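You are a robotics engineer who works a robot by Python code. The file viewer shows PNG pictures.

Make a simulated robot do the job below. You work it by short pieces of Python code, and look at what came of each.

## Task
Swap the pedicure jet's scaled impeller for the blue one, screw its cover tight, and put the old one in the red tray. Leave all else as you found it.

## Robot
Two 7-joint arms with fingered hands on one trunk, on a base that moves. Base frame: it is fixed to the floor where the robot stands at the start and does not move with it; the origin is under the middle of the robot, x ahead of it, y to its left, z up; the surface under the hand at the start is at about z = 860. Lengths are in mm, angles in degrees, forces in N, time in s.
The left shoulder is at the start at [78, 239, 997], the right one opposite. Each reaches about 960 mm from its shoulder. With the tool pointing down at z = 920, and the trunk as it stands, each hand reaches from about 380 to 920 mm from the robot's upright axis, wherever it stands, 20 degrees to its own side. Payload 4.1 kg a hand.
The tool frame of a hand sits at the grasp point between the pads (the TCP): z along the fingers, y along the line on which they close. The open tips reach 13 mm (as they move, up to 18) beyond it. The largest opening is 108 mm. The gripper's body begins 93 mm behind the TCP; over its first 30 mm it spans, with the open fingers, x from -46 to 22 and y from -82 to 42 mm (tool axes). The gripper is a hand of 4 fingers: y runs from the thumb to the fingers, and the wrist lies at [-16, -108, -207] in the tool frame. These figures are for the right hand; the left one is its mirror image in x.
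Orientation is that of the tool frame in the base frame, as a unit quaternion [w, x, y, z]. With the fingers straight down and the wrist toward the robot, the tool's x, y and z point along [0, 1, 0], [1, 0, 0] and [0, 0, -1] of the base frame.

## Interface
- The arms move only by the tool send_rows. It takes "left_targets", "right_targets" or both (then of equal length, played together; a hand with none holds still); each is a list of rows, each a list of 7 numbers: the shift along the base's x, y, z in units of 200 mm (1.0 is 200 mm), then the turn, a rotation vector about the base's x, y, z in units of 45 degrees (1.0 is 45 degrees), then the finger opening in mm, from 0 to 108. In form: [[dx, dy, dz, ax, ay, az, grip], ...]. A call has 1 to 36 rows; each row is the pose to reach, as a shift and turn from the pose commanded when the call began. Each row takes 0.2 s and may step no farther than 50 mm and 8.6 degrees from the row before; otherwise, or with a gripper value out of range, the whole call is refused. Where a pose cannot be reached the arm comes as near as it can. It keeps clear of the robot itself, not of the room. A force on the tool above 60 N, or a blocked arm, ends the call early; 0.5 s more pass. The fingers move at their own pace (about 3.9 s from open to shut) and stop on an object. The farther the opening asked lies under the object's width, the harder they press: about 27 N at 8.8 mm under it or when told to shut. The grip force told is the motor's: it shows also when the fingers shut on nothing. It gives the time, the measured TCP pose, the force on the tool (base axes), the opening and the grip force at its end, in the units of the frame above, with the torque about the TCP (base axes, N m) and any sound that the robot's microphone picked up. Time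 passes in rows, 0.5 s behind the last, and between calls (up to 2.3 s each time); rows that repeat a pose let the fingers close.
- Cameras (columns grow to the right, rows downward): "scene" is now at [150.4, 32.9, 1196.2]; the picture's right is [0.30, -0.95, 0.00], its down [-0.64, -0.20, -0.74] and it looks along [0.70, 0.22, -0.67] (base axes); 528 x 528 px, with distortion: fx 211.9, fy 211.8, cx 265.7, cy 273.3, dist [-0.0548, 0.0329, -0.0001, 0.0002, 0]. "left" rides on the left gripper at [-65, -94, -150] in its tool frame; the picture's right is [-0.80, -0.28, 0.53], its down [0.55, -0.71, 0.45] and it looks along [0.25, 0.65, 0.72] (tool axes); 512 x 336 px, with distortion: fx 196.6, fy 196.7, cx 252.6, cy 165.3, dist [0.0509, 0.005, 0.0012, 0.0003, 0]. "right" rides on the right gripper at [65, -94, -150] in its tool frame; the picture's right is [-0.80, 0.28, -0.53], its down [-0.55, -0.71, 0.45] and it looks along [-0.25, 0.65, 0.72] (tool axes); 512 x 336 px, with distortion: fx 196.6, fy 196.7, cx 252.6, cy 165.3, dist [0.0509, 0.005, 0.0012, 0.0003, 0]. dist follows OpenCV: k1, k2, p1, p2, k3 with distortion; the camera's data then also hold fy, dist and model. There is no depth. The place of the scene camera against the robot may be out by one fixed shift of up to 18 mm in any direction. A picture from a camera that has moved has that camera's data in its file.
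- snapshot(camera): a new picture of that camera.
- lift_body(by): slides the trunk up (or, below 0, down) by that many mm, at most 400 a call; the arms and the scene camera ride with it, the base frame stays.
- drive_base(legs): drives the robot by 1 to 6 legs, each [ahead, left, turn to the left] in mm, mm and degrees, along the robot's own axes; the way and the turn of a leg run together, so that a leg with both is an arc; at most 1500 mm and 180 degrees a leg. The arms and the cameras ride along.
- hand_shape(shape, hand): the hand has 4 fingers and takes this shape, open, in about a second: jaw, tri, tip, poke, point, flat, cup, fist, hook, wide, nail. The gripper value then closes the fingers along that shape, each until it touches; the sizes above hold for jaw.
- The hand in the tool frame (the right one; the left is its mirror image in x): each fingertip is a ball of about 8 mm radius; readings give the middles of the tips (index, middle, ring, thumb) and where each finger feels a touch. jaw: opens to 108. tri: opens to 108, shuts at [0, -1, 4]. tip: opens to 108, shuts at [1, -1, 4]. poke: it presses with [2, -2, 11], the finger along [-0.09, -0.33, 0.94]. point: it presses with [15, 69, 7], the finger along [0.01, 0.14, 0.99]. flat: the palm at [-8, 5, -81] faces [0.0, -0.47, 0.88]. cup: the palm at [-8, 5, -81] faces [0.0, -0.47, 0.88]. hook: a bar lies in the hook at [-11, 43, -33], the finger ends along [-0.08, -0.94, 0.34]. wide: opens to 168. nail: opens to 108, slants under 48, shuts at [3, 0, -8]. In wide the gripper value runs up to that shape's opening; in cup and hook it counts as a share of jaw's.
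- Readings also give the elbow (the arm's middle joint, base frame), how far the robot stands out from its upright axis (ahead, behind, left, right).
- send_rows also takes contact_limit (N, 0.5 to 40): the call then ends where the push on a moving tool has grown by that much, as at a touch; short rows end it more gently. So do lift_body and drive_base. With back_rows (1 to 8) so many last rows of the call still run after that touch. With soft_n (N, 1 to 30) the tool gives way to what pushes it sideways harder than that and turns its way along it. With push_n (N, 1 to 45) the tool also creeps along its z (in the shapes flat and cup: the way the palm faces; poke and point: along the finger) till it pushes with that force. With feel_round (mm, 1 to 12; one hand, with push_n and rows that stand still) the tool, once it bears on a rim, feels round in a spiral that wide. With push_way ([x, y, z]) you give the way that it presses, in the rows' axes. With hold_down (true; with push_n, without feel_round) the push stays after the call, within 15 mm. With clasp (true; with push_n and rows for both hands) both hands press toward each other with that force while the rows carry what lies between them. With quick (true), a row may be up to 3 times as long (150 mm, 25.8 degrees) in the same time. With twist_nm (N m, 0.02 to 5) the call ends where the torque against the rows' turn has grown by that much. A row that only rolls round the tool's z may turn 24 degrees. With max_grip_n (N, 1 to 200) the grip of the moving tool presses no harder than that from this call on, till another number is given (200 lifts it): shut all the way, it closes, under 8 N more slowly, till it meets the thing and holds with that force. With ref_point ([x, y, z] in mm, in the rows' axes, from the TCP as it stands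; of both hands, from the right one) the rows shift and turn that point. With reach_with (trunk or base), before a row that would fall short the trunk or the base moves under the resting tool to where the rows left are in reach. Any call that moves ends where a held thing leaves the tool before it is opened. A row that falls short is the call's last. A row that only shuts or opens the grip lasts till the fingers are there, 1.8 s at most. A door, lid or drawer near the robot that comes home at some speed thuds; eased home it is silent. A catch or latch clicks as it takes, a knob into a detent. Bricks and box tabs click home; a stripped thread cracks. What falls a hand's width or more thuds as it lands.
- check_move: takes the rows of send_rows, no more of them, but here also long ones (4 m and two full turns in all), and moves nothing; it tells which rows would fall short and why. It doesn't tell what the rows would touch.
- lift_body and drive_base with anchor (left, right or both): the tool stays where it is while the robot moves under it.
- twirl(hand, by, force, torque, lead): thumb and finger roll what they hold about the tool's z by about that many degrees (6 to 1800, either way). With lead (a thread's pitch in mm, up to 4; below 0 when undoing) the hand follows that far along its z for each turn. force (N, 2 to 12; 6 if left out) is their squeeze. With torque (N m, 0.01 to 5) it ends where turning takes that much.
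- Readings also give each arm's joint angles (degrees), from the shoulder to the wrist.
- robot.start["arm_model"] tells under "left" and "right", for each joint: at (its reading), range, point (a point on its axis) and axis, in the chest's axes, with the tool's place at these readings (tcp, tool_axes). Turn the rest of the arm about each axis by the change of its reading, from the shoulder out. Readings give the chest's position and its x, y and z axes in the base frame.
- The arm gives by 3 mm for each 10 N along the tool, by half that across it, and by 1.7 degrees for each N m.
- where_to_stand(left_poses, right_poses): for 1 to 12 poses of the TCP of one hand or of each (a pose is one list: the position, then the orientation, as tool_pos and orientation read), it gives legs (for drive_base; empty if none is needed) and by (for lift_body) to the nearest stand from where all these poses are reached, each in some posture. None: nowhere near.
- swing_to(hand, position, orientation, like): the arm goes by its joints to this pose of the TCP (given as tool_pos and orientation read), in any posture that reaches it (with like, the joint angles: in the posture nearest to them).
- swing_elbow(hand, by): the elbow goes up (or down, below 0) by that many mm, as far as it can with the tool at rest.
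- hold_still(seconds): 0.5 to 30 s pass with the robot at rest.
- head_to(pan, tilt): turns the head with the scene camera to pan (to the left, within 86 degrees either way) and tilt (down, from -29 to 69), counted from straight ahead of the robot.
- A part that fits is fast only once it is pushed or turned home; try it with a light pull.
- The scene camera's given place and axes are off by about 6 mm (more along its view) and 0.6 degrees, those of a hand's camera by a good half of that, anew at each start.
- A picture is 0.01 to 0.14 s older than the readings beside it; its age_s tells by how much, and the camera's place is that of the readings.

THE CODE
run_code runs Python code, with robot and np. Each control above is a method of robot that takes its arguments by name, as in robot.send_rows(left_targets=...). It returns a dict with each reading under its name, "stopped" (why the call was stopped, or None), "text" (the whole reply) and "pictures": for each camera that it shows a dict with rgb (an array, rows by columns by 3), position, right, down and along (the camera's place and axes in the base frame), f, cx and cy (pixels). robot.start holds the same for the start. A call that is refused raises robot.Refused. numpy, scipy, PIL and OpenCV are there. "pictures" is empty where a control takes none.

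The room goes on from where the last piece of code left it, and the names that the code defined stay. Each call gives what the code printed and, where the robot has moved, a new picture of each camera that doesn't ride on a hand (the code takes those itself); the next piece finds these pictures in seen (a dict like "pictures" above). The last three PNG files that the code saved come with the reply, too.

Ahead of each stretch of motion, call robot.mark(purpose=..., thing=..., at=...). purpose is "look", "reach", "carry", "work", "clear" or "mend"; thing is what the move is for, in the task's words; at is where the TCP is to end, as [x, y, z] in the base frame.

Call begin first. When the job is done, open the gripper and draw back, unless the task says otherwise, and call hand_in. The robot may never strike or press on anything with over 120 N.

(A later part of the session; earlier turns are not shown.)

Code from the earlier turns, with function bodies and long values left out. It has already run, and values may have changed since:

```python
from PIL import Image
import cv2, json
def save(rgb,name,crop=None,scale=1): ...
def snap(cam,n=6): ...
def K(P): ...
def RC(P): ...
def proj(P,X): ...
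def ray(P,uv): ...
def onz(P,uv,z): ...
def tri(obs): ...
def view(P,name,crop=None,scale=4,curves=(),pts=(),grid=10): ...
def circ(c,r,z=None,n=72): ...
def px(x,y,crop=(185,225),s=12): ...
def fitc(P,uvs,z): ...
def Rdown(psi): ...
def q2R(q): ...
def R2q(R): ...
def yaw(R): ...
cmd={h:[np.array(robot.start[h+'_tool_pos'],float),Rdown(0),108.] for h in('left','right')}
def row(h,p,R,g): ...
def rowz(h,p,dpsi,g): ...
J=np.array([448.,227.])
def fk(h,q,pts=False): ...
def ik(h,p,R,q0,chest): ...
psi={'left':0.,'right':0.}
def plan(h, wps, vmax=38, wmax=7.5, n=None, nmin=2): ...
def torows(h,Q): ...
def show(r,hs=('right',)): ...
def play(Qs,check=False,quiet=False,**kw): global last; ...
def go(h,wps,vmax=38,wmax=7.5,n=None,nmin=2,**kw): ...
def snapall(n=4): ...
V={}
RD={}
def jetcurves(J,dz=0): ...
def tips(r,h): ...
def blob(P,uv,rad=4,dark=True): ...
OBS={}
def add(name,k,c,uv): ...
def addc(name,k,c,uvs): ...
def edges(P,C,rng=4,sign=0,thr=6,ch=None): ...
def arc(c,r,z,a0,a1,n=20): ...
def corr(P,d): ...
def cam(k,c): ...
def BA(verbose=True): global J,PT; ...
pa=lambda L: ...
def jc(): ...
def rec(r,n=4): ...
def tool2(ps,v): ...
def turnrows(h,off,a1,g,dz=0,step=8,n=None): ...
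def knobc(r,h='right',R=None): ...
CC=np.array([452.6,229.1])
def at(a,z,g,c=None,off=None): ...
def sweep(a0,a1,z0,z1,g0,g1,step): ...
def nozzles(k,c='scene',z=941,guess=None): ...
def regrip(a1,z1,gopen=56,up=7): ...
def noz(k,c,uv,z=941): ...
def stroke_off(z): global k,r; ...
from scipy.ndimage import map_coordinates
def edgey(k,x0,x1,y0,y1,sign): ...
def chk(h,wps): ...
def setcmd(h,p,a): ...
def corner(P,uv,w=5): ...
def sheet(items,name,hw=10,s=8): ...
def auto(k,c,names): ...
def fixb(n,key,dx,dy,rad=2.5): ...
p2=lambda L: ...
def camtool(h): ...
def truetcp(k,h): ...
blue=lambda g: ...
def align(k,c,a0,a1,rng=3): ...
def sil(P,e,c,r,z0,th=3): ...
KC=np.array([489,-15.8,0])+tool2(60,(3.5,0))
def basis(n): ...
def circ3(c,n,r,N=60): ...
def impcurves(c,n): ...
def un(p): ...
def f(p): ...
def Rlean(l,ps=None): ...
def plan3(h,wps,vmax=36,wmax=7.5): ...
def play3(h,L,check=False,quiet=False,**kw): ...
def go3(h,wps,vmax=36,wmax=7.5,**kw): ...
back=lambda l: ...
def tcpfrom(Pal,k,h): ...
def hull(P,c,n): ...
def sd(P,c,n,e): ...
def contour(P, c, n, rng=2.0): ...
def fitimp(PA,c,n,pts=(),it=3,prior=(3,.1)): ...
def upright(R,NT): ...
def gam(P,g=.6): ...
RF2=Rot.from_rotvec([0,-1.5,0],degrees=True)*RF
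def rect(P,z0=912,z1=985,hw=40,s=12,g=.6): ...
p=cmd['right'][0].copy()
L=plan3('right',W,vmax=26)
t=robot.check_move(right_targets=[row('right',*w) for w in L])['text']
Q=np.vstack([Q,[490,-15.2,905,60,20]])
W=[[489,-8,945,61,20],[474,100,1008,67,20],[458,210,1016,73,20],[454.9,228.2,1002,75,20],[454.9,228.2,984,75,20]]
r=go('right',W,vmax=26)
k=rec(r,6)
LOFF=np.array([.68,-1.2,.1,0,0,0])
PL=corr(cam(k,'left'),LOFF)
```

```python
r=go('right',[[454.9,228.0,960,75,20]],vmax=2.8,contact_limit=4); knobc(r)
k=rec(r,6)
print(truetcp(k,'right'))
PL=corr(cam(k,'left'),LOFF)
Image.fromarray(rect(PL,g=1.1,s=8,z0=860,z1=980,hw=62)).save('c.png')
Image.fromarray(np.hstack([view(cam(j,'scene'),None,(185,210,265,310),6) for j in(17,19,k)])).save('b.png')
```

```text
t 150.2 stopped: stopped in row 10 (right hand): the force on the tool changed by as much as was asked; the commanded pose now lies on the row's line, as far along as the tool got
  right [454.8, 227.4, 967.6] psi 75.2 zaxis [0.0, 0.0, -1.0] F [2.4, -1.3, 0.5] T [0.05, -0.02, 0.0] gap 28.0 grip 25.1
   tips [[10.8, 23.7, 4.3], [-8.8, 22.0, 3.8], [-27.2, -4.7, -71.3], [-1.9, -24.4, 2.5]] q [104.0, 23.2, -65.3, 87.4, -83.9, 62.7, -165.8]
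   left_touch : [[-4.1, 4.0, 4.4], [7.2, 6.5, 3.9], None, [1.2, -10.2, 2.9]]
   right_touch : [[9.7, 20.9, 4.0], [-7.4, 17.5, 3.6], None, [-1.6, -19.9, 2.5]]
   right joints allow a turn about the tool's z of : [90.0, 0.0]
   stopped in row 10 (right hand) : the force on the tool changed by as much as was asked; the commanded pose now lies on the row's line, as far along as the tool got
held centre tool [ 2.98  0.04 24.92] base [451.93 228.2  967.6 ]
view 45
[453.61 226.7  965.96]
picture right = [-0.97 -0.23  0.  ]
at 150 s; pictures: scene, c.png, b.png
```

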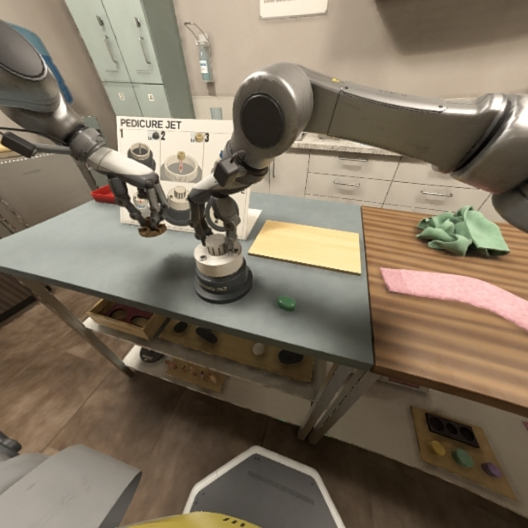

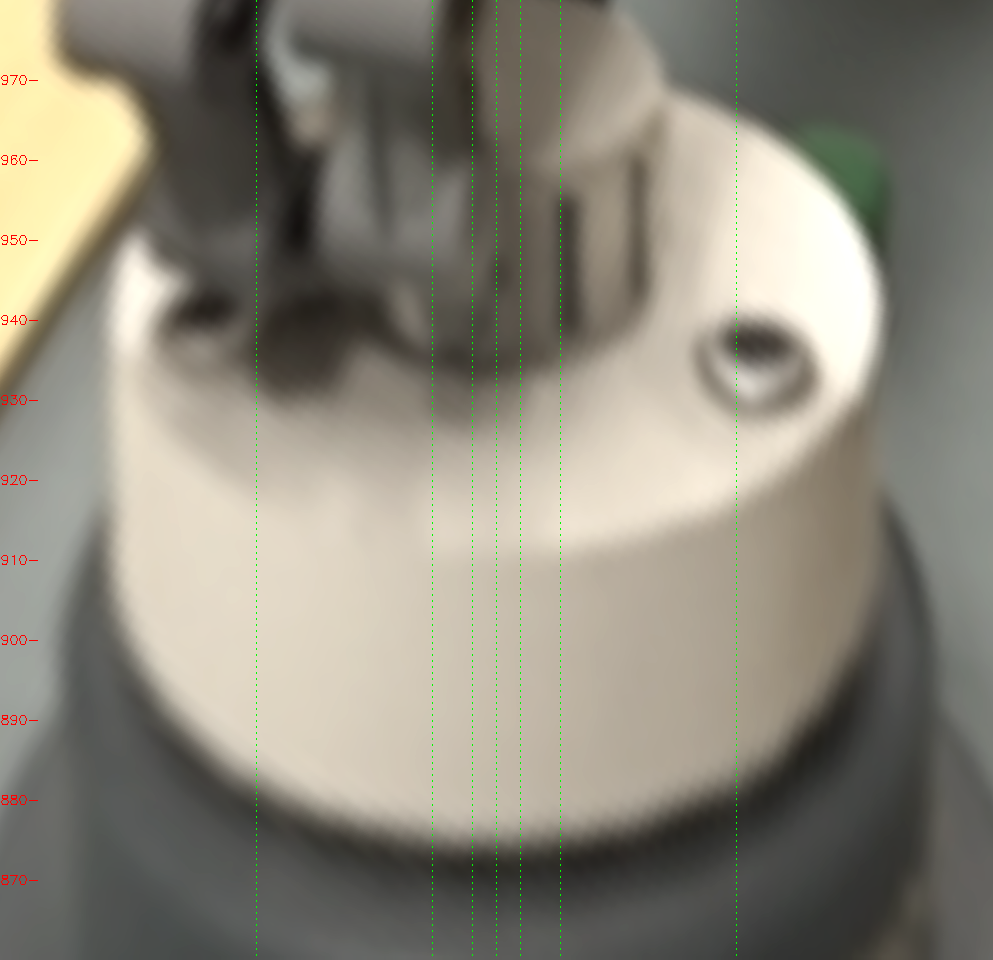

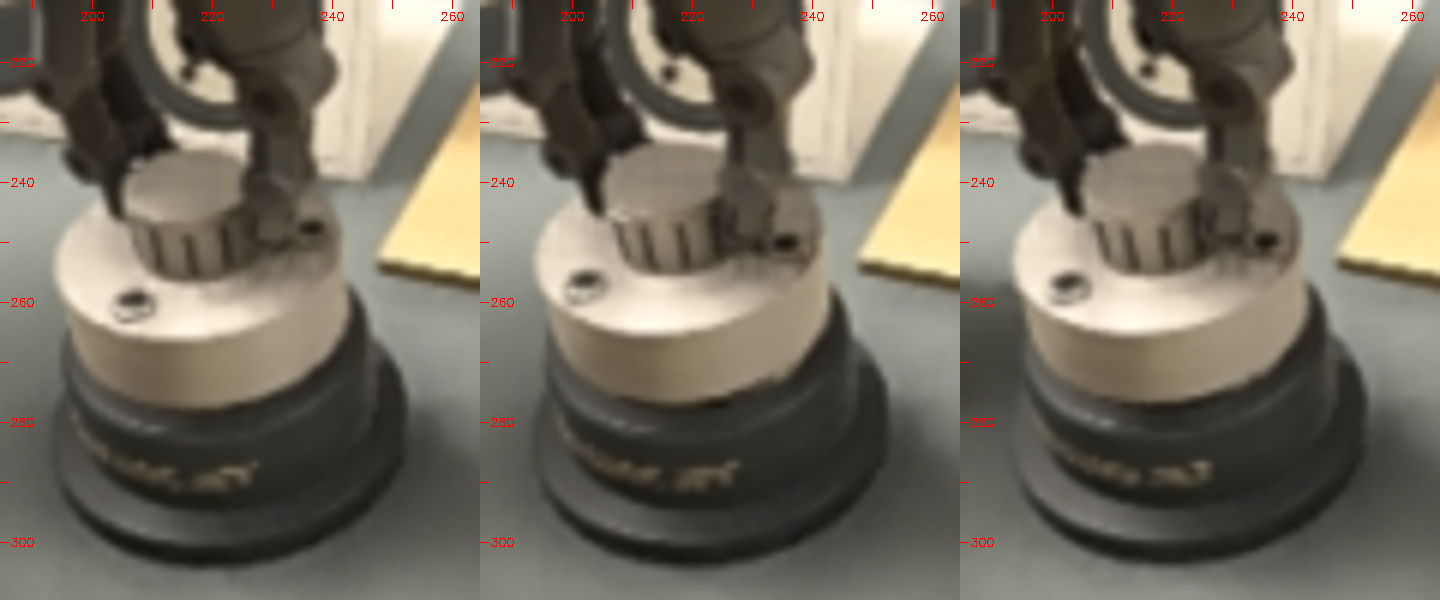

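```python
setcmd('right',[454.9,228.05,966.3],75)
robot.mark(purpose='work',thing="the jet's cover (screw it tight)",at=[450,226,959])
r=play({'right':np.array(sweep(75,-25,965.5,964,20,20,10))},twist_nm=0.45); knobc(r)
k=rec(r,6)
def lrect(k): return rect(corr(cam(k,'left'),LOFF),g=1.1,s=4,z0=860,z1=980,hw=62)
def covz(k):
    # height of the cover's lower near edge over the housing shoulder, from the left camera
    P=corr(cam(k,'left'),LOFF); g=P['rgb'].astype(float).mean(2); out=[]
    for a in(35,55,77,100,120):
        zs=np.arange(904,924,.1); X=np.c_[np.full(len(zs),J[0]+47.9*np.cos(np.radians(a))),np.full(len(zs),J[1]+47.9*np.sin(np.radians(a))),zs]
        uv=proj(P,X); v=map_coordinates(g,[uv[:,1],uv[:,0]],order=3); d=np.gradient(v); j=d.argmax(); w=np.clip(d-d[j]*.5,0,None); out.append(round(float(w@zs/w.sum()),1))
    return out
print(covz(k-1),covz(k))
Image.fromarray(np.hstack([lrect(j) for j in(k-1,k)])).save('c.png')
Image.fromarray(np.hstack([view(cam(j,'scene'),None,(185,210,265,310),6) for j in(18,k)])).save('b.png')
```

```text
t 152.9 stopped: None
  right [450.4, 224.2, 965.5] psi -24.7 zaxis [-0.002, -0.001, -1.0] F [-2.0, -3.6, -0.7] T [-0.01, 0.02, 0.12] gap 28.0 grip 25.7
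   tips [[10.8, 23.7, 4.3], [-8.8, 22.0, 3.8], [-27.2, -4.7, -71.3], [-1.9, -24.4, 2.5]] q [126.5, 7.7, -77.9, 75.1, -89.9, 102.4, -65.2]
   left_touch : [[-5.0, 4.0, 4.2], [6.8, 6.6, 3.4], None, [1.5, -9.6, 2.9]]
   right_touch : [[10.0, 19.2, 4.3], [-6.4, 16.9, 4.0], None, [-0.8, -19.9, 3.7]]
   right joints allow a turn about the tool's z of : [0.0, -100.0]
held centre tool [ 2.98  0.04 24.92] base [451.68 226.89 965.49]
view 46
[917.3, 917.8, 917.9, 917.9, 917.9] [916.1, 917.1, 916.7, 916.8, 916.9]
picture right = [-0.97 -0.23  0.  ]
picture right = [-0.97 -0.24  0.  ]
at 153 s; pictures: scene, c.png, b.png
```

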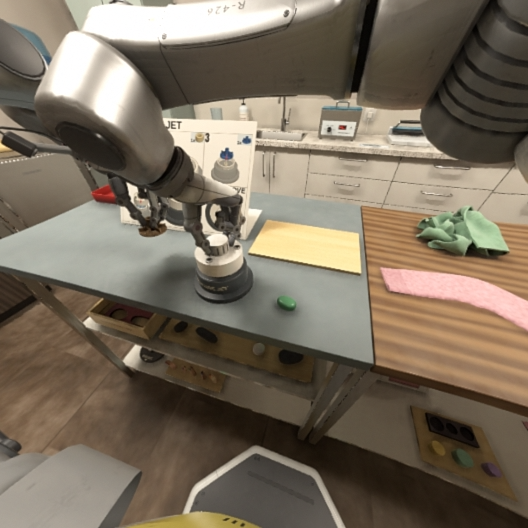

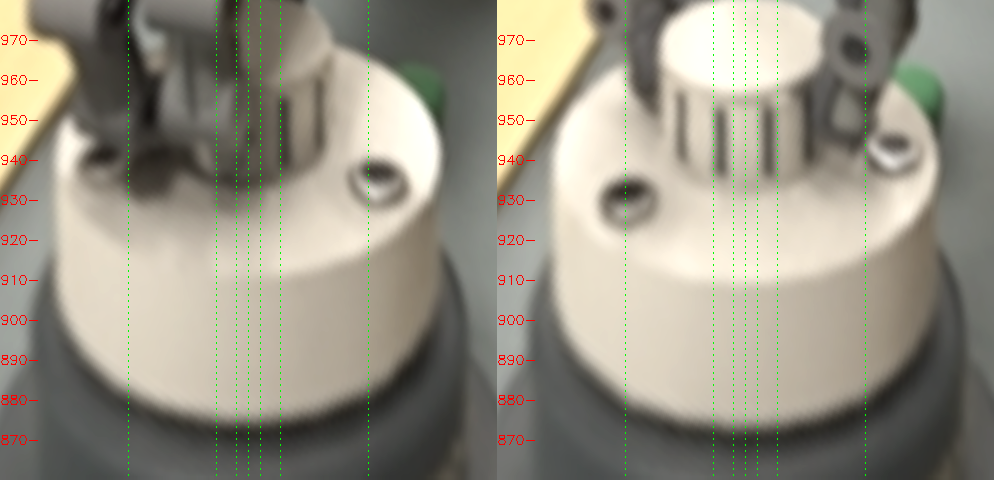

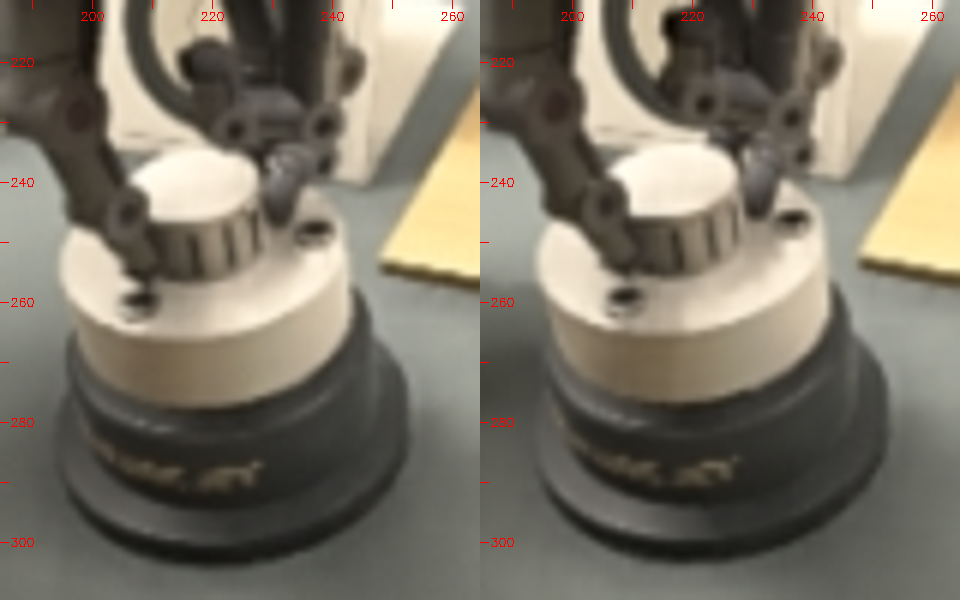

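```python
TOT=100
def stroke_on(z,tw=0.4,step=12):
    global r,k,TOT
    r=regrip(75,z,up=6)
    if r['stopped']: return False
    r=play({'right':np.array(sweep(75,-25,z,z-1.2,20,20,step))},twist_nm=tw)
    TOT+=75-yaw(q2R(r['right_orientation']))
    k=rec(r,3); print('total',TOT,'cover edge',covz(k))
    return not r['stopped']
for z in(963.8,963,962.2):
    if not stroke_on(z): break
Image.fromarray(np.hstack([lrect(j) for j in(k-2,k-1,k)])).save('c.png')
```

```text
t 158.3 stopped: None
  right [454.1, 228.8, 963.5] psi 74.8 zaxis [0.0, 0.002, -1.0] F [0.5, -0.9, 0.3] T [-0.02, 0.02, -0.06] gap 31.7 grip 26.7
   tips [[11.1, 24.8, 3.9], [-9.6, 23.0, 2.5], [-27.0, -8.0, -66.2], [-1.9, -24.4, 2.5]] q [103.3, 23.1, -64.7, 87.8, -84.8, 63.1, -165.2]
   left_touch : [[-5.3, 4.6, 2.9], [7.7, 5.7, 3.5], None, [1.3, -10.8, 4.0]]
   right_touch : [[8.0, 20.5, 3.5], [-7.4, 19.1, 3.1], None, [-1.0, -20.0, 3.1]]
   right joints allow a turn about the tool's z of : [90.0, 0.0]
t 160.8 stopped: None
  right [450.4, 226.4, 963.3] psi -25.0 zaxis [-0.001, 0.002, -1.0] F [-2.3, -1.7, 0.8] T [-0.02, 0.0, 0.04] gap 28.2 grip 25.7
   tips [[9.3, 25.4, 5.0], [-9.3, 21.6, 3.6], [-27.1, -4.5, -71.8], [-1.9, -24.4, 2.5]] q [126.6, 7.7, -78.3, 75.3, -89.6, 101.7, -64.6]
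   left_touch : [[-4.6, 3.5, 4.0], [6.9, 5.6, 4.2], None, [0.9, -10.0, 2.4]]
   right_touch : [[7.1, 20.1, 5.2], [-6.8, 19.0, 4.0], None, [-2.5, -19.8, 3.6]]
   right joints allow a turn about the tool's z of : [0.0, -100.0]
view 47
total 200.00480490073812 cover edge [915.0, 916.4, 916.0, 915.9, 915.9]
t 165.7 stopped: None
  right [453.5, 228.2, 964.1] psi 75.1 zaxis [0.002, -0.0, -1.0] F [1.1, -1.6, 1.2] T [0.03, -0.02, -0.01] gap 31.7 grip 26.6
   tips [[9.7, 24.4, 4.1], [-10.6, 22.4, 2.8], [-27.1, -7.8, -64.8], [-1.6, -24.1, 3.1]] q [103.5, 23.0, -64.9, 87.5, -84.7, 63.2, -165.5]
   left_touch : [[-5.0, 4.8, 3.7], [6.6, 5.6, 4.0], None, [0.5, -9.8, 2.9]]
   right_touch : [[9.0, 20.9, 3.9], [-6.0, 18.6, 4.6], None, [0.1, -18.9, 3.1]]
   right joints allow a turn about the tool's z of : [90.0, 0.0]
t 168.5 stopped: None
  right [448.6, 225.6, 963.3] psi -24.7 zaxis [-0.005, -0.003, -1.0] F [-3.5, -2.0, 0.0] T [0.0, 0.05, 0.08] gap 30.7 grip 26.3
   tips [[9.7, 24.4, 4.1], [-10.6, 22.4, 2.8], [-27.3, -3.1, -70.9], [-1.6, -24.1, 3.1]] q [126.5, 7.8, -78.4, 75.5, -89.4, 101.6, -65.0]
   left_touch : [[-5.0, 3.5, 3.3], [7.1, 6.2, 3.7], None, [1.7, -9.8, 3.5]]
   right_touch : [[8.5, 21.2, 4.0], [-6.9, 18.2, 4.1], None, [-0.1, -19.0, 1.9]]
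   right joints allow a turn about the tool's z of : [0.0, -100.0]
view 48
total 299.6587183495145 cover edge [914.3, 915.1, 914.8, 914.7, 915.0]
t 173.3 stopped: None
  right [454.2, 225.6, 963.1] psi 75.1 zaxis [0.0, 0.002, -1.0] F [-0.1, -3.2, -0.1] T [0.01, 0.02, 0.03] gap 30.9 grip 26.8
   tips [[9.7, 24.4, 4.1], [-10.1, 22.8, 3.6], [-27.2, -6.9, -64.8], [-0.6, -24.1, 3.2]] q [103.3, 23.1, -64.8, 87.9, -84.9, 62.8, -165.2]
   left_touch : [[-5.2, 4.6, 3.4], [6.9, 6.8, 4.4], None, [1.0, -9.7, 2.5]]
   right_touch : [[8.5, 21.3, 3.9], [-8.2, 17.5, 2.6], None, [-0.6, -19.2, 3.4]]
   right joints allow a turn about the tool's z of : [90.0, 0.0]
t 176.1 stopped: None
  right [449.0, 225.2, 962.1] psi -25.0 zaxis [-0.005, -0.003, -1.0] F [-5.2, -3.9, 0.2] T [0.01, 0.02, 0.04] gap 29.4 grip 26.7
   tips [[9.7, 24.4, 4.1], [-9.0, 22.8, 3.8], [-27.1, -3.2, -70.8], [-2.2, -24.4, 2.8]] q [125.6, 7.3, -77.0, 75.0, -90.7, 103.2, -65.0]
   left_touch : [[-5.0, 4.9, 4.0], [6.7, 5.7, 3.8], None, [0.9, -10.9, 3.0]]
   right_touch : [[9.5, 20.5, 4.1], [-6.9, 17.9, 4.5], None, [-1.8, -19.1, 2.6]]
   right joints allow a turn about the tool's z of : [0.0, -100.0]
view 49
total 399.66404301448694 cover edge [913.3, 914.3, 914.1, 914.1, 913.8]
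picture right = [-0.97 -0.23  0.  ]
picture right = [-0.97 -0.24  0.  ]
picture right = [-0.97 -0.24  0.  ]
at 176 s; pictures: scene, c.png
```

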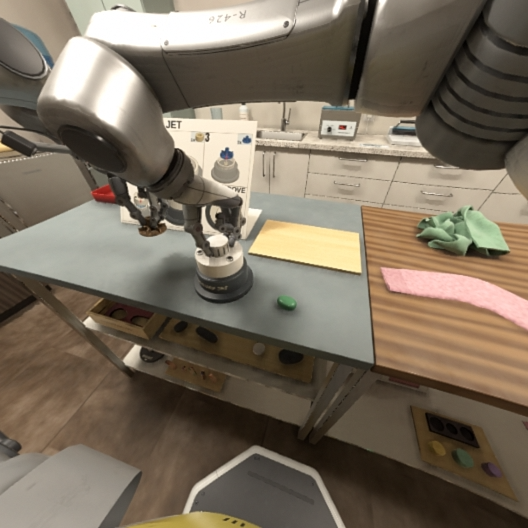

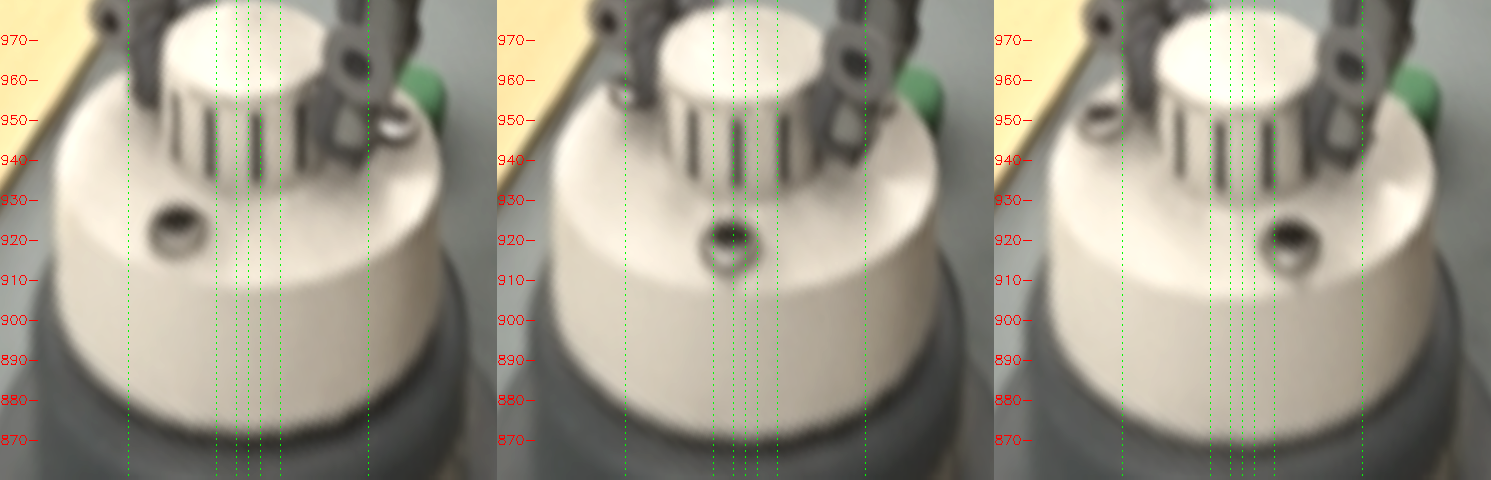

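```python
CC=CC+[-0.4,-0.5]
for z,st in((961.3,12),(960.4,12),(959.5,9)):
    if not stroke_on(z,step=st): break
Image.fromarray(np.hstack([lrect(j) for j in(k-2,k-1,k)])).save('c.png')
Image.fromarray(np.hstack([view(cam(j,'scene'),None,(185,210,265,310),6) for j in(3,k)])).save('b.png')
```

```text
t 181.8 stopped: None
  right [454.0, 225.3, 962.5] psi 74.9 zaxis [0.004, -0.001, -1.0] F [0.3, -1.2, -0.1] T [-0.01, -0.02, -0.04] gap 34.7 grip 22.1
   tips [[10.8, 26.4, 3.9], [-9.5, 23.9, 3.2], [-27.3, -7.0, -65.5], [-2.2, -24.4, 2.8]] q [102.6, 22.6, -63.6, 87.8, -85.8, 64.3, -165.2]
   left_touch : [[-4.9, 5.0, 4.2], [6.6, 6.0, 3.7], None, [1.0, -9.6, 2.1]]
   right_touch : [[8.9, 21.7, 4.5], [-7.0, 18.7, 3.0], None, [-1.7, -19.1, 2.9]]
   right joints allow a turn about the tool's z of : [90.0, 0.0]
t 184.3 stopped: None
  right [447.1, 226.1, 962.5] psi -25.2 zaxis [-0.003, 0.001, -1.0] F [-2.6, 2.7, 1.1] T [0.01, 0.01, 0.08] gap 30.0 grip 26.5
   tips [[10.2, 24.9, 3.7], [-9.3, 22.3, 2.8], [-28.3, -3.4, -71.2], [-2.2, -24.4, 2.8]] q [126.6, 7.7, -78.5, 75.5, -89.4, 101.8, -64.2]
   left_touch : [[-5.1, 3.8, 4.0], [6.5, 5.8, 3.6], None, [0.2, -9.7, 3.0]]
   right_touch : [[9.8, 21.0, 4.3], [-6.6, 18.2, 2.8], None, [-1.8, -18.4, 2.3]]
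   right joints allow a turn about the tool's z of : [0.0, -100.0]
view 50
total 499.8271918571527 cover edge [912.4, 912.9, 912.8, 912.8, 912.7]
t 189.1 stopped: None
  right [453.9, 226.6, 962.0] psi 75.1 zaxis [-0.004, 0.003, -1.0] F [1.2, -3.1, 0.1] T [0.01, 0.01, 0.08] gap 33.4 grip 27.0
   tips [[9.5, 25.8, 4.5], [-10.1, 22.6, 2.7], [-27.7, -7.6, -66.7], [-2.2, -24.4, 2.8]] q [103.2, 23.0, -65.0, 87.8, -84.7, 62.9, -165.2]
   left_touch : [[-5.0, 3.9, 4.4], [7.0, 6.0, 3.7], None, [0.0, -10.3, 1.6]]
   right_touch : [[8.0, 20.7, 3.5], [-7.0, 18.8, 4.0], None, [0.5, -20.0, 2.2]]
   right joints allow a turn about the tool's z of : [90.0, 0.0]
t 191.6 stopped: None
  right [448.3, 225.4, 959.5] psi -25.0 zaxis [-0.003, 0.001, -1.0] F [-2.0, 0.6, 0.1] T [0.01, -0.02, 0.08] gap 32.1 grip 27.1
   tips [[10.0, 25.1, 4.4], [-8.8, 23.6, 2.8], [-26.6, -5.7, -71.3], [-1.4, -24.4, 2.5]] q [126.9, 7.8, -79.0, 75.5, -88.9, 101.2, -64.5]
   left_touch : [[-4.7, 4.5, 3.9], [7.3, 6.1, 4.6], None, [0.8, -10.6, 2.5]]
   right_touch : [[7.4, 20.8, 4.2], [-5.8, 18.7, 3.8], None, [0.2, -20.1, 2.2]]
   right joints allow a turn about the tool's z of : [0.0, -100.0]
view 51
total 599.8320972195013 cover edge [911.5, 912.1, 911.7, 911.9, 911.8]
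t 196.5 stopped: None
  right [453.5, 225.8, 960.4] psi 74.9 zaxis [0.004, -0.001, -1.0] F [2.2, 0.2, 0.0] T [0.02, 0.04, -0.02] gap 30.8 grip 26.8
   tips [[10.0, 25.1, 4.4], [-10.4, 23.0, 4.0], [-27.0, -7.4, -64.8], [-0.9, -24.0, 2.8]] q [103.2, 23.1, -64.9, 88.1, -85.2, 63.0, -165.1]
   left_touch : [[-5.1, 4.4, 3.6], [6.6, 6.6, 3.9], None, [0.9, -10.4, 2.9]]
   right_touch : [[9.3, 21.1, 3.5], [-6.5, 18.5, 4.3], None, [-0.5, -19.3, 2.4]]
   right joints allow a turn about the tool's z of : [90.0, 0.0]
t 199.6 stopped: None
  right [449.6, 224.8, 958.7] psi -25.0 zaxis [-0.003, -0.002, -1.0] F [-1.2, -1.2, 0.2] T [0.0, 0.01, 0.09] gap 28.6 grip 27.1
   tips [[11.3, 23.6, 4.4], [-8.9, 22.7, 3.9], [-27.6, -4.9, -70.2], [-1.4, -24.7, 2.9]] q [126.3, 7.7, -78.4, 75.7, -89.6, 101.8, -64.4]
   left_touch : [[-6.3, 4.3, 3.7], [7.1, 6.4, 3.6], None, [1.0, -9.5, 4.0]]
   right_touch : [[9.6, 20.6, 4.2], [-6.0, 18.4, 4.5], None, [-0.3, -19.7, 3.3]]
   right joints allow a turn about the tool's z of : [0.0, -100.0]
view 52
total 699.8371620029063 cover edge [910.1, 910.8, 910.7, 910.5, 910.6]
picture right = [-0.97 -0.24  0.  ]
picture right = [-0.97 -0.23  0.  ]
picture right = [-0.97 -0.23  0.  ]
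at 200 s; pictures: scene, c.png, b.png
```

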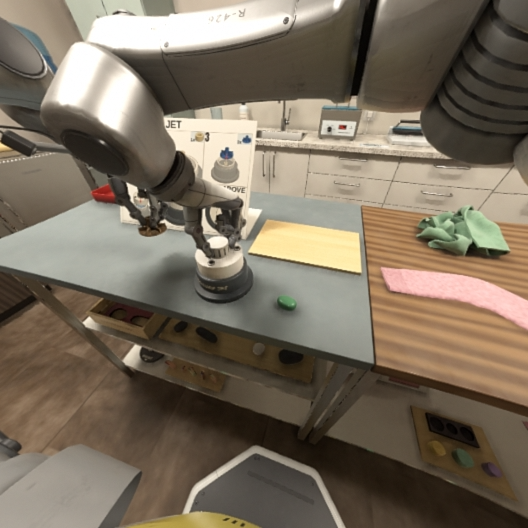

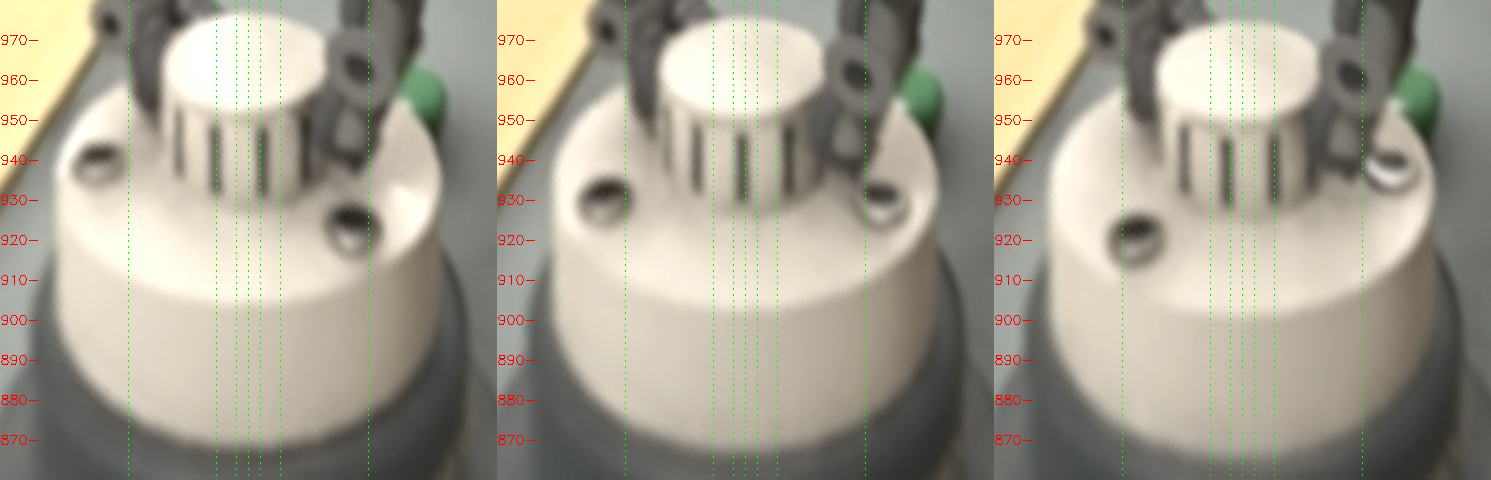

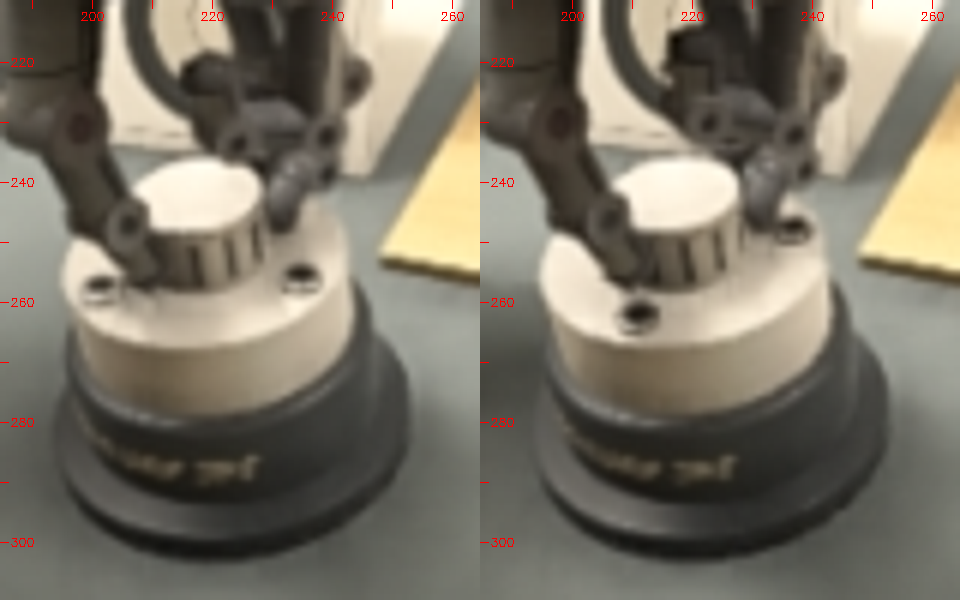

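```python
print(noz(k,'scene',(211,262)))
r=regrip(75,958.3,up=6)
r=play({'right':np.array(sweep(75,0,958.3,957.2,20,20,4))},twist_nm=0.6)
k=rec(r,6); print(covz(k)); print([l for l in r['text'].split('\n') if 'sound' in l or 'heard' in l])
Image.fromarray(np.hstack([view(cam(j,'scene'),None,(185,210,265,310),6) for j in(0,k)])).save('b.png')
view(cam(k,'right'),'a.png',(130,130,320,310),5,[],tips(r,'right'))
```

```text
(182.4, 34.1)
t 204.5 stopped: None
  right [453.5, 227.5, 960.3] psi 74.9 zaxis [-0.004, 0.001, -1.0] F [1.4, 1.4, 0.1] T [0.01, 0.0, -0.04] gap 32.5 grip 19.0
   tips [[10.5, 25.7, 5.4], [-9.0, 22.9, 3.6], [-27.0, -8.4, -65.4], [-1.4, -24.7, 2.9]] q [102.9, 23.0, -64.8, 88.0, -85.1, 63.0, -165.1]
   left_touch : [[-5.0, 4.1, 4.0], [6.9, 6.0, 3.5], None, [0.4, -9.7, 3.2]]
   right_touch : [[8.8, 21.2, 4.2], [-7.0, 18.6, 4.4], None, [-0.8, -18.9, 3.3]]
   right joints allow a turn about the tool's z of : [90.0, 0.0]
t 208.7 stopped: stopped in row 11 (right hand): the torque grew by the amount asked; the commanded pose is now the measured one
  right [453.4, 226.3, 959.1] psi 40.7 zaxis [0.0, 0.0, -1.0] F [1.5, -2.9, 0.7] T [0.07, -0.01, 0.42] gap 29.0 grip 27.0
   tips [[11.4, 23.6, 3.9], [-8.9, 22.4, 3.7], [-27.2, -4.5, -71.0], [-1.4, -24.7, 2.9]] q [114.0, 22.4, -71.2, 92.9, -97.3, 70.4, -119.5]
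   left_touch : [[-4.9, 3.1, 3.2], [6.4, 6.7, 4.3], None, [0.4, -10.1, 3.0]]
   right_touch : [[10.4, 20.1, 3.7], [-7.4, 18.5, 4.5], None, [-0.3, -20.2, 3.5]]
   right joints allow a turn about the tool's z of : [60.0, -40.0]
   stopped in row 11 (right hand) : the torque grew by the amount asked; the commanded pose is now the measured one
view 53
[909.8, 910.9, 909.9, 909.9, 909.5]
[]
at 209 s; pictures: scene, b.png, a.png
```

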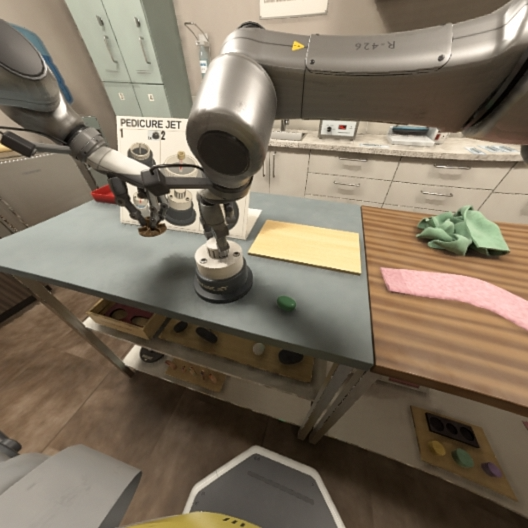

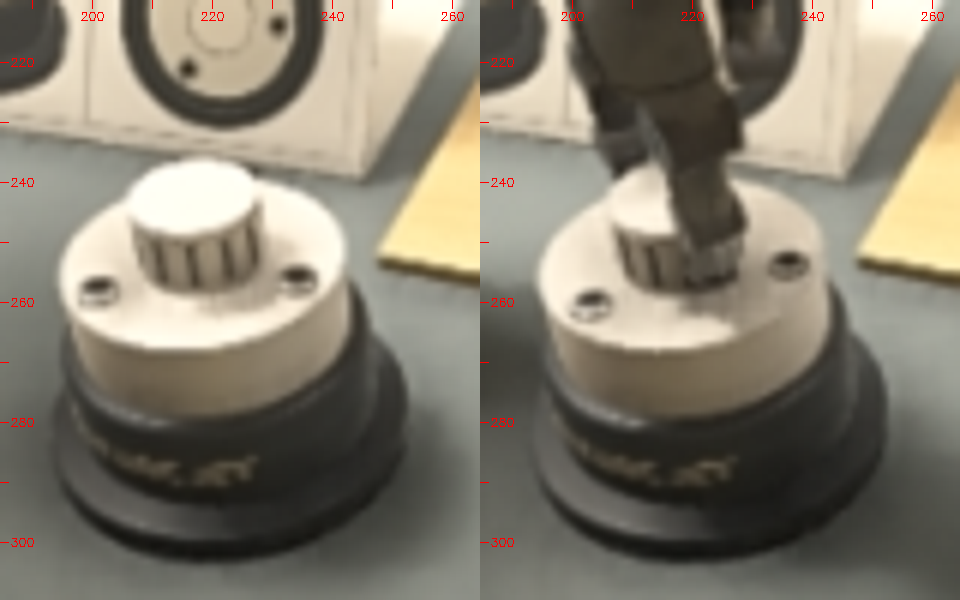

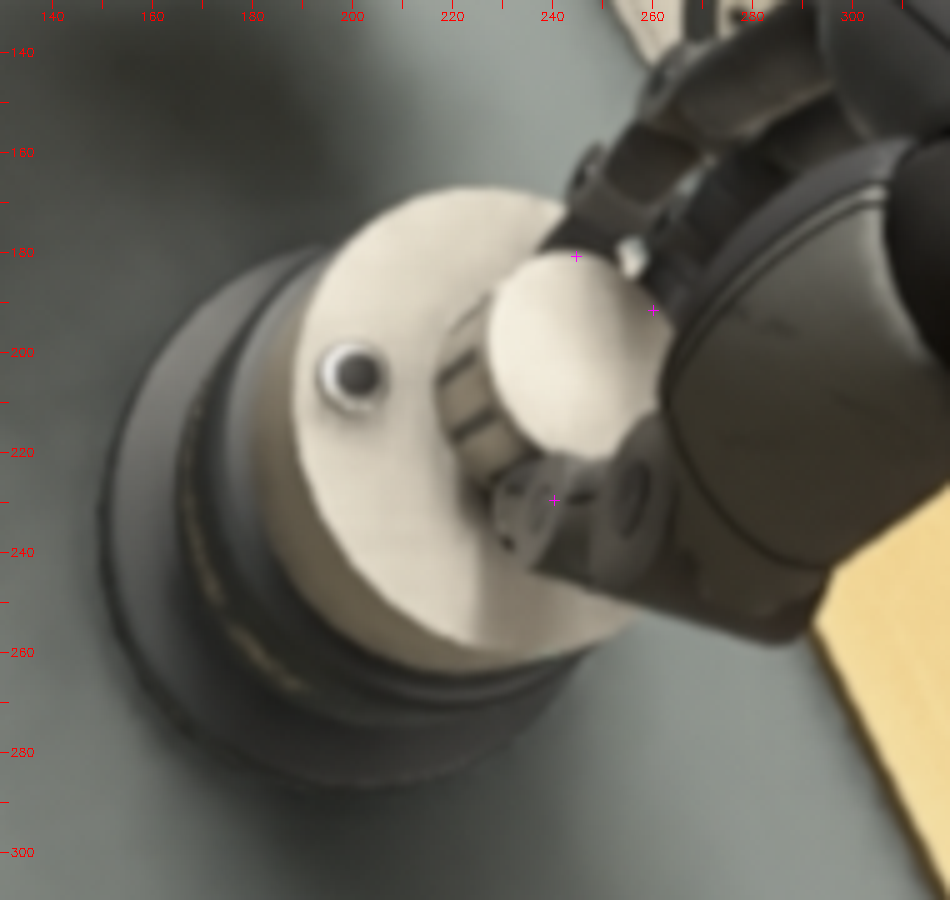

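```python
print(noz(k,'scene',(203,260)),noz(k,'scene',(236,253.3)),noz(0,'scene',(200.7,257)),noz(0,'scene',(234,255.5)))
r=play({'right':turnrows('right',(2.8,0.2),psi['right']-16,20,-0.1,step=2)},twist_nm=0.5)
k=rec(r,6); print(covz(k))
print(noz(k,'scene',(202,258.5)),noz(k,'scene',(235,254.3)))
Image.fromarray(np.hstack([view(cam(j,'scene'),None,(185,210,265,310),6) for j in(0,k-1,k)])).save('b.png')
view(cam(k,'right'),'a.png',(130,130,320,310),5,[],tips(r,'right'))
```

```text
(152.4, 35.2) (280.4, 36.1) (138.9, 36.2) (265.3, 35.5)
t 211.4 stopped: None
  right [453.6, 222.3, 960.0] psi 24.5 zaxis [0.002, 0.003, -1.0] F [1.1, -10.1, 1.8] T [-0.03, 0.0, 0.43] gap 28.3 grip 26.1
   tips [[9.1, 24.3, 4.2], [-9.2, 19.3, 2.6], [-27.2, -4.5, -71.0], [-1.4, -24.7, 2.9]] q [118.4, 19.9, -73.6, 91.9, -98.4, 77.6, -102.6]
   left_touch : [[-5.1, 4.2, 4.3], [6.4, 5.7, 3.9], None, [0.8, -9.7, 3.1]]
   right_touch : [[8.2, 19.7, 3.5], [-5.8, 16.5, 3.2], None, [1.5, -20.1, 2.7]]
   right joints allow a turn about the tool's z of : [40.0, -50.0]
view 54
[920.0, 915.0, 911.5, 910.8, 909.3]
(149.7, 37.3) (276.0, 34.5)
at 211 s; pictures: scene, b.png, a.png
```

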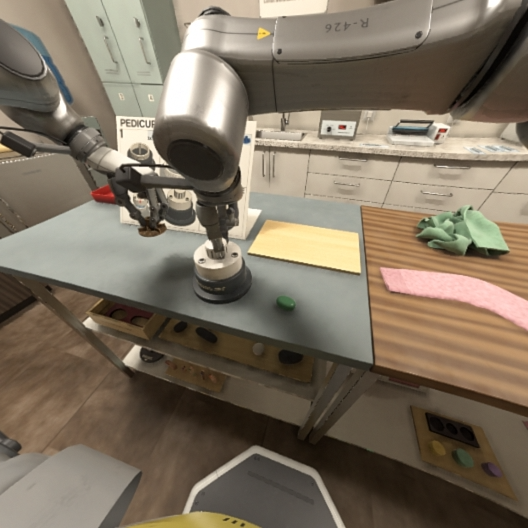

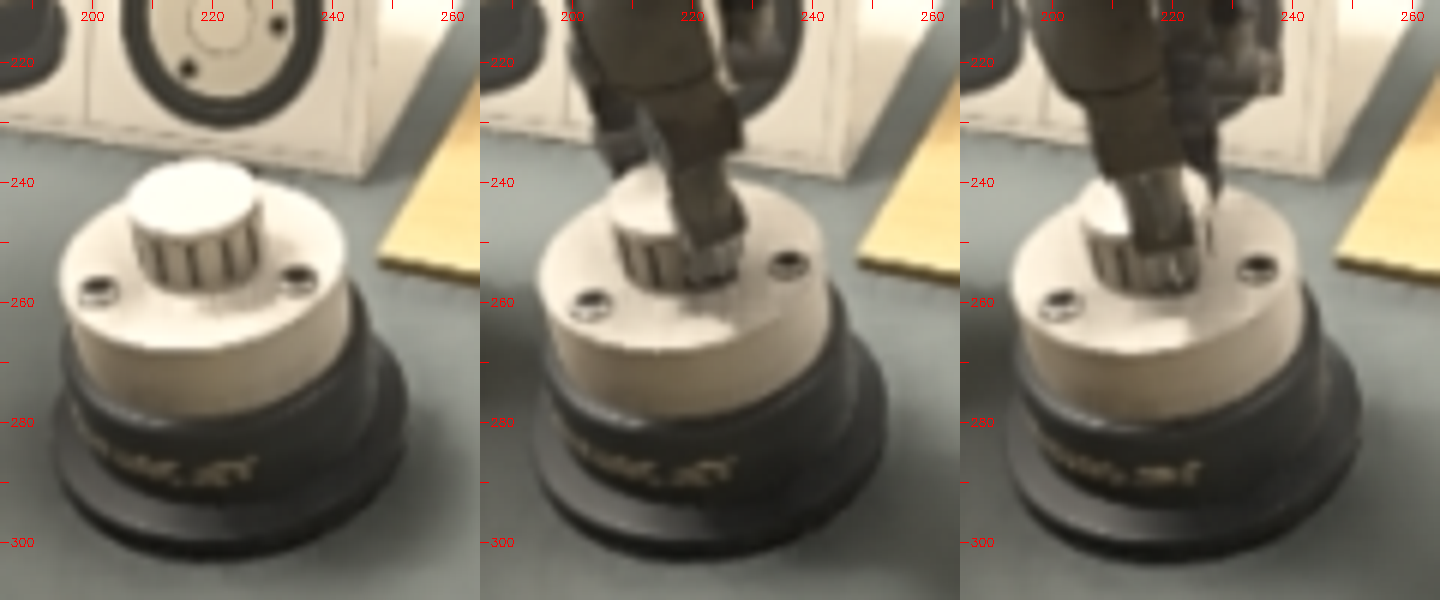

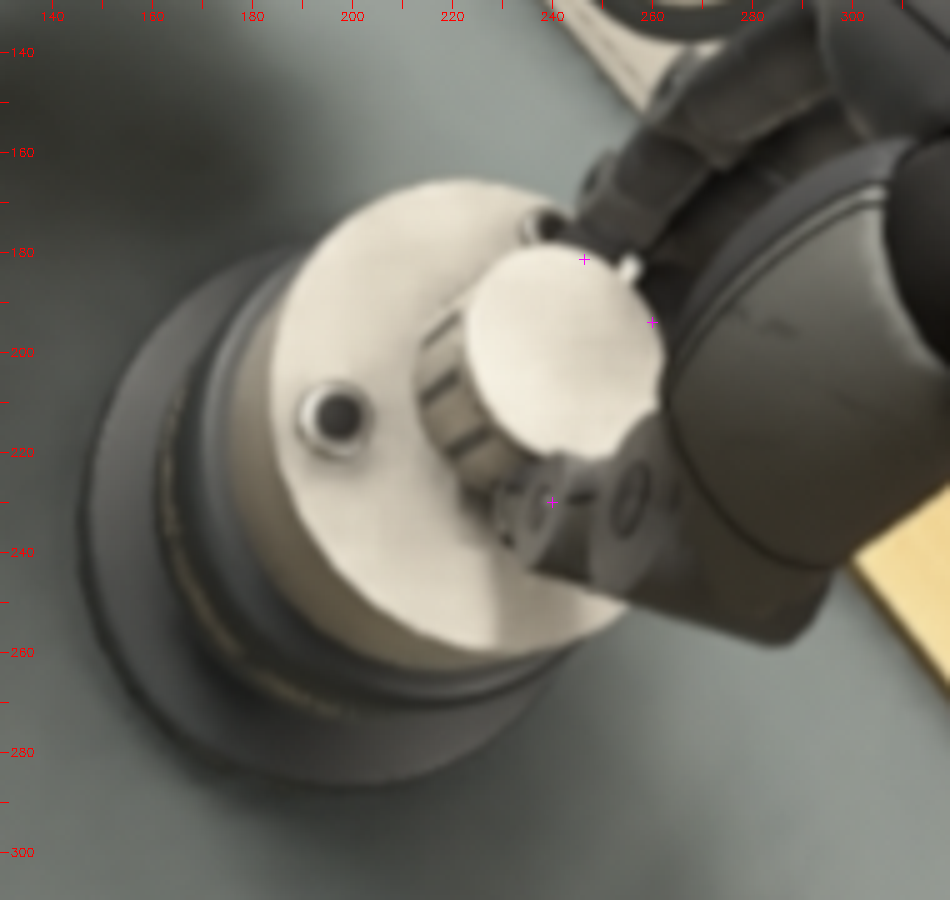

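```python
def shiftof(k,k0,c,box):
    x0,y0,x1,y1=box; A=[V[j][c]['rgb'].astype(np.float32).mean(2)[y0:y1,x0:x1].copy() for j in(k0,k)]
    M=np.eye(2,3,dtype=np.float32); _,M=cv2.findTransformECC(A[0],A[1],M,cv2.MOTION_TRANSLATION,(3,100,1e-6),None,1); return M[:,2]
def unwrap(k,c,a0,a1,sh,P,rr=55.,z0=872,z1=908,s=8):
    an=np.radians(np.arange(a0,a1,1/s)); zs=np.arange(z1,z0,-1/4.)
    X=np.stack(np.broadcast_arrays(J[0]+rr*np.cos(an)[None],J[1]+rr*np.sin(an)[None],zs[:,None]),-1)
    uv=(proj(P,X.reshape(-1,3))+sh).reshape(len(zs),len(an),2).astype(np.float32)
    im=np.clip(cv2.remap(V[k][c]['rgb'],uv[...,0],uv[...,1],cv2.INTER_CUBIC)*2.,0,255).astype(np.uint8)
    for a in range(a0,a1,10): im[::5,int((a-a0)*s)]=(0,255,0); cv2.putText(im,str(a),(int((a-a0)*s),10),0,.35,(255,0,0),1)
    cv2.putText(im,f'view {k}',(2,130),0,.6,(255,255,0),1); return im
ks=[0,4,22,52,53,54]
SH={j:shiftof(j,0,'scene',(275,290,345,370)) if j in(0,4,52,53,54) else shiftof(j,0,'scene',(230,315,330,380)) for j in ks}; print(SH)
Image.fromarray(np.vstack([unwrap(j,'scene',130,260,SH[j],cam(0,'scene')) for j in ks])).save('a.png')
kl=[27,42,52,53,54]
SL={j:shiftof(j,27,'left',(235,105,262,135)) for j in kl}; print(SL)
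Image.fromarray(np.vstack([unwrap(j,'left',80,170,SL[j],corr(cam(27,'left'),LOFF*0)) for j in kl])).save('b.png')
Image.fromarray(np.hstack([view(V[j]['left'],None,(250,40,360,145),4.5) for j in(52,53,54)])).save('c.png')
print([(j,RD[j]['left_tool_pos'],RD[j]['left_ft_force']) for j in kl])
```

```text
{0: array([-0., -0.], dtype=float32), 4: array([ 0.81, -0.09], dtype=float32), 22: array([-0.11,  0.67], dtype=float32), 52: array([ 0.35, -0.22], dtype=float32), 53: array([-0.34,  0.13], dtype=float32), 54: array([-0.5 , -0.21], dtype=float32)}
{27: array([0., 0.], dtype=float32), 42: array([-0.02, -0.09], dtype=float32), 52: array([ 0.04, -0.07], dtype=float32), 53: array([ 0.09, -0.05], dtype=float32), 54: array([0.11, 0.18], dtype=float32)}
[(27, [488.8, 419.9, 960.2], [-0.9, -0.3, 1.0]), (42, [488.9, 419.5, 960.5], [0.0, 0.0, -0.6]), (52, [488.4, 420.4, 961.6], [0.3, 0.9, -0.5]), (53, [488.5, 420.3, 961.6], [-0.3, 0.1, -0.4]), (54, [489.0, 419.5, 961.4], [-0.1, 0.0, 0.0])]
at 211 s; pictures: a.png, b.png, c.png
```

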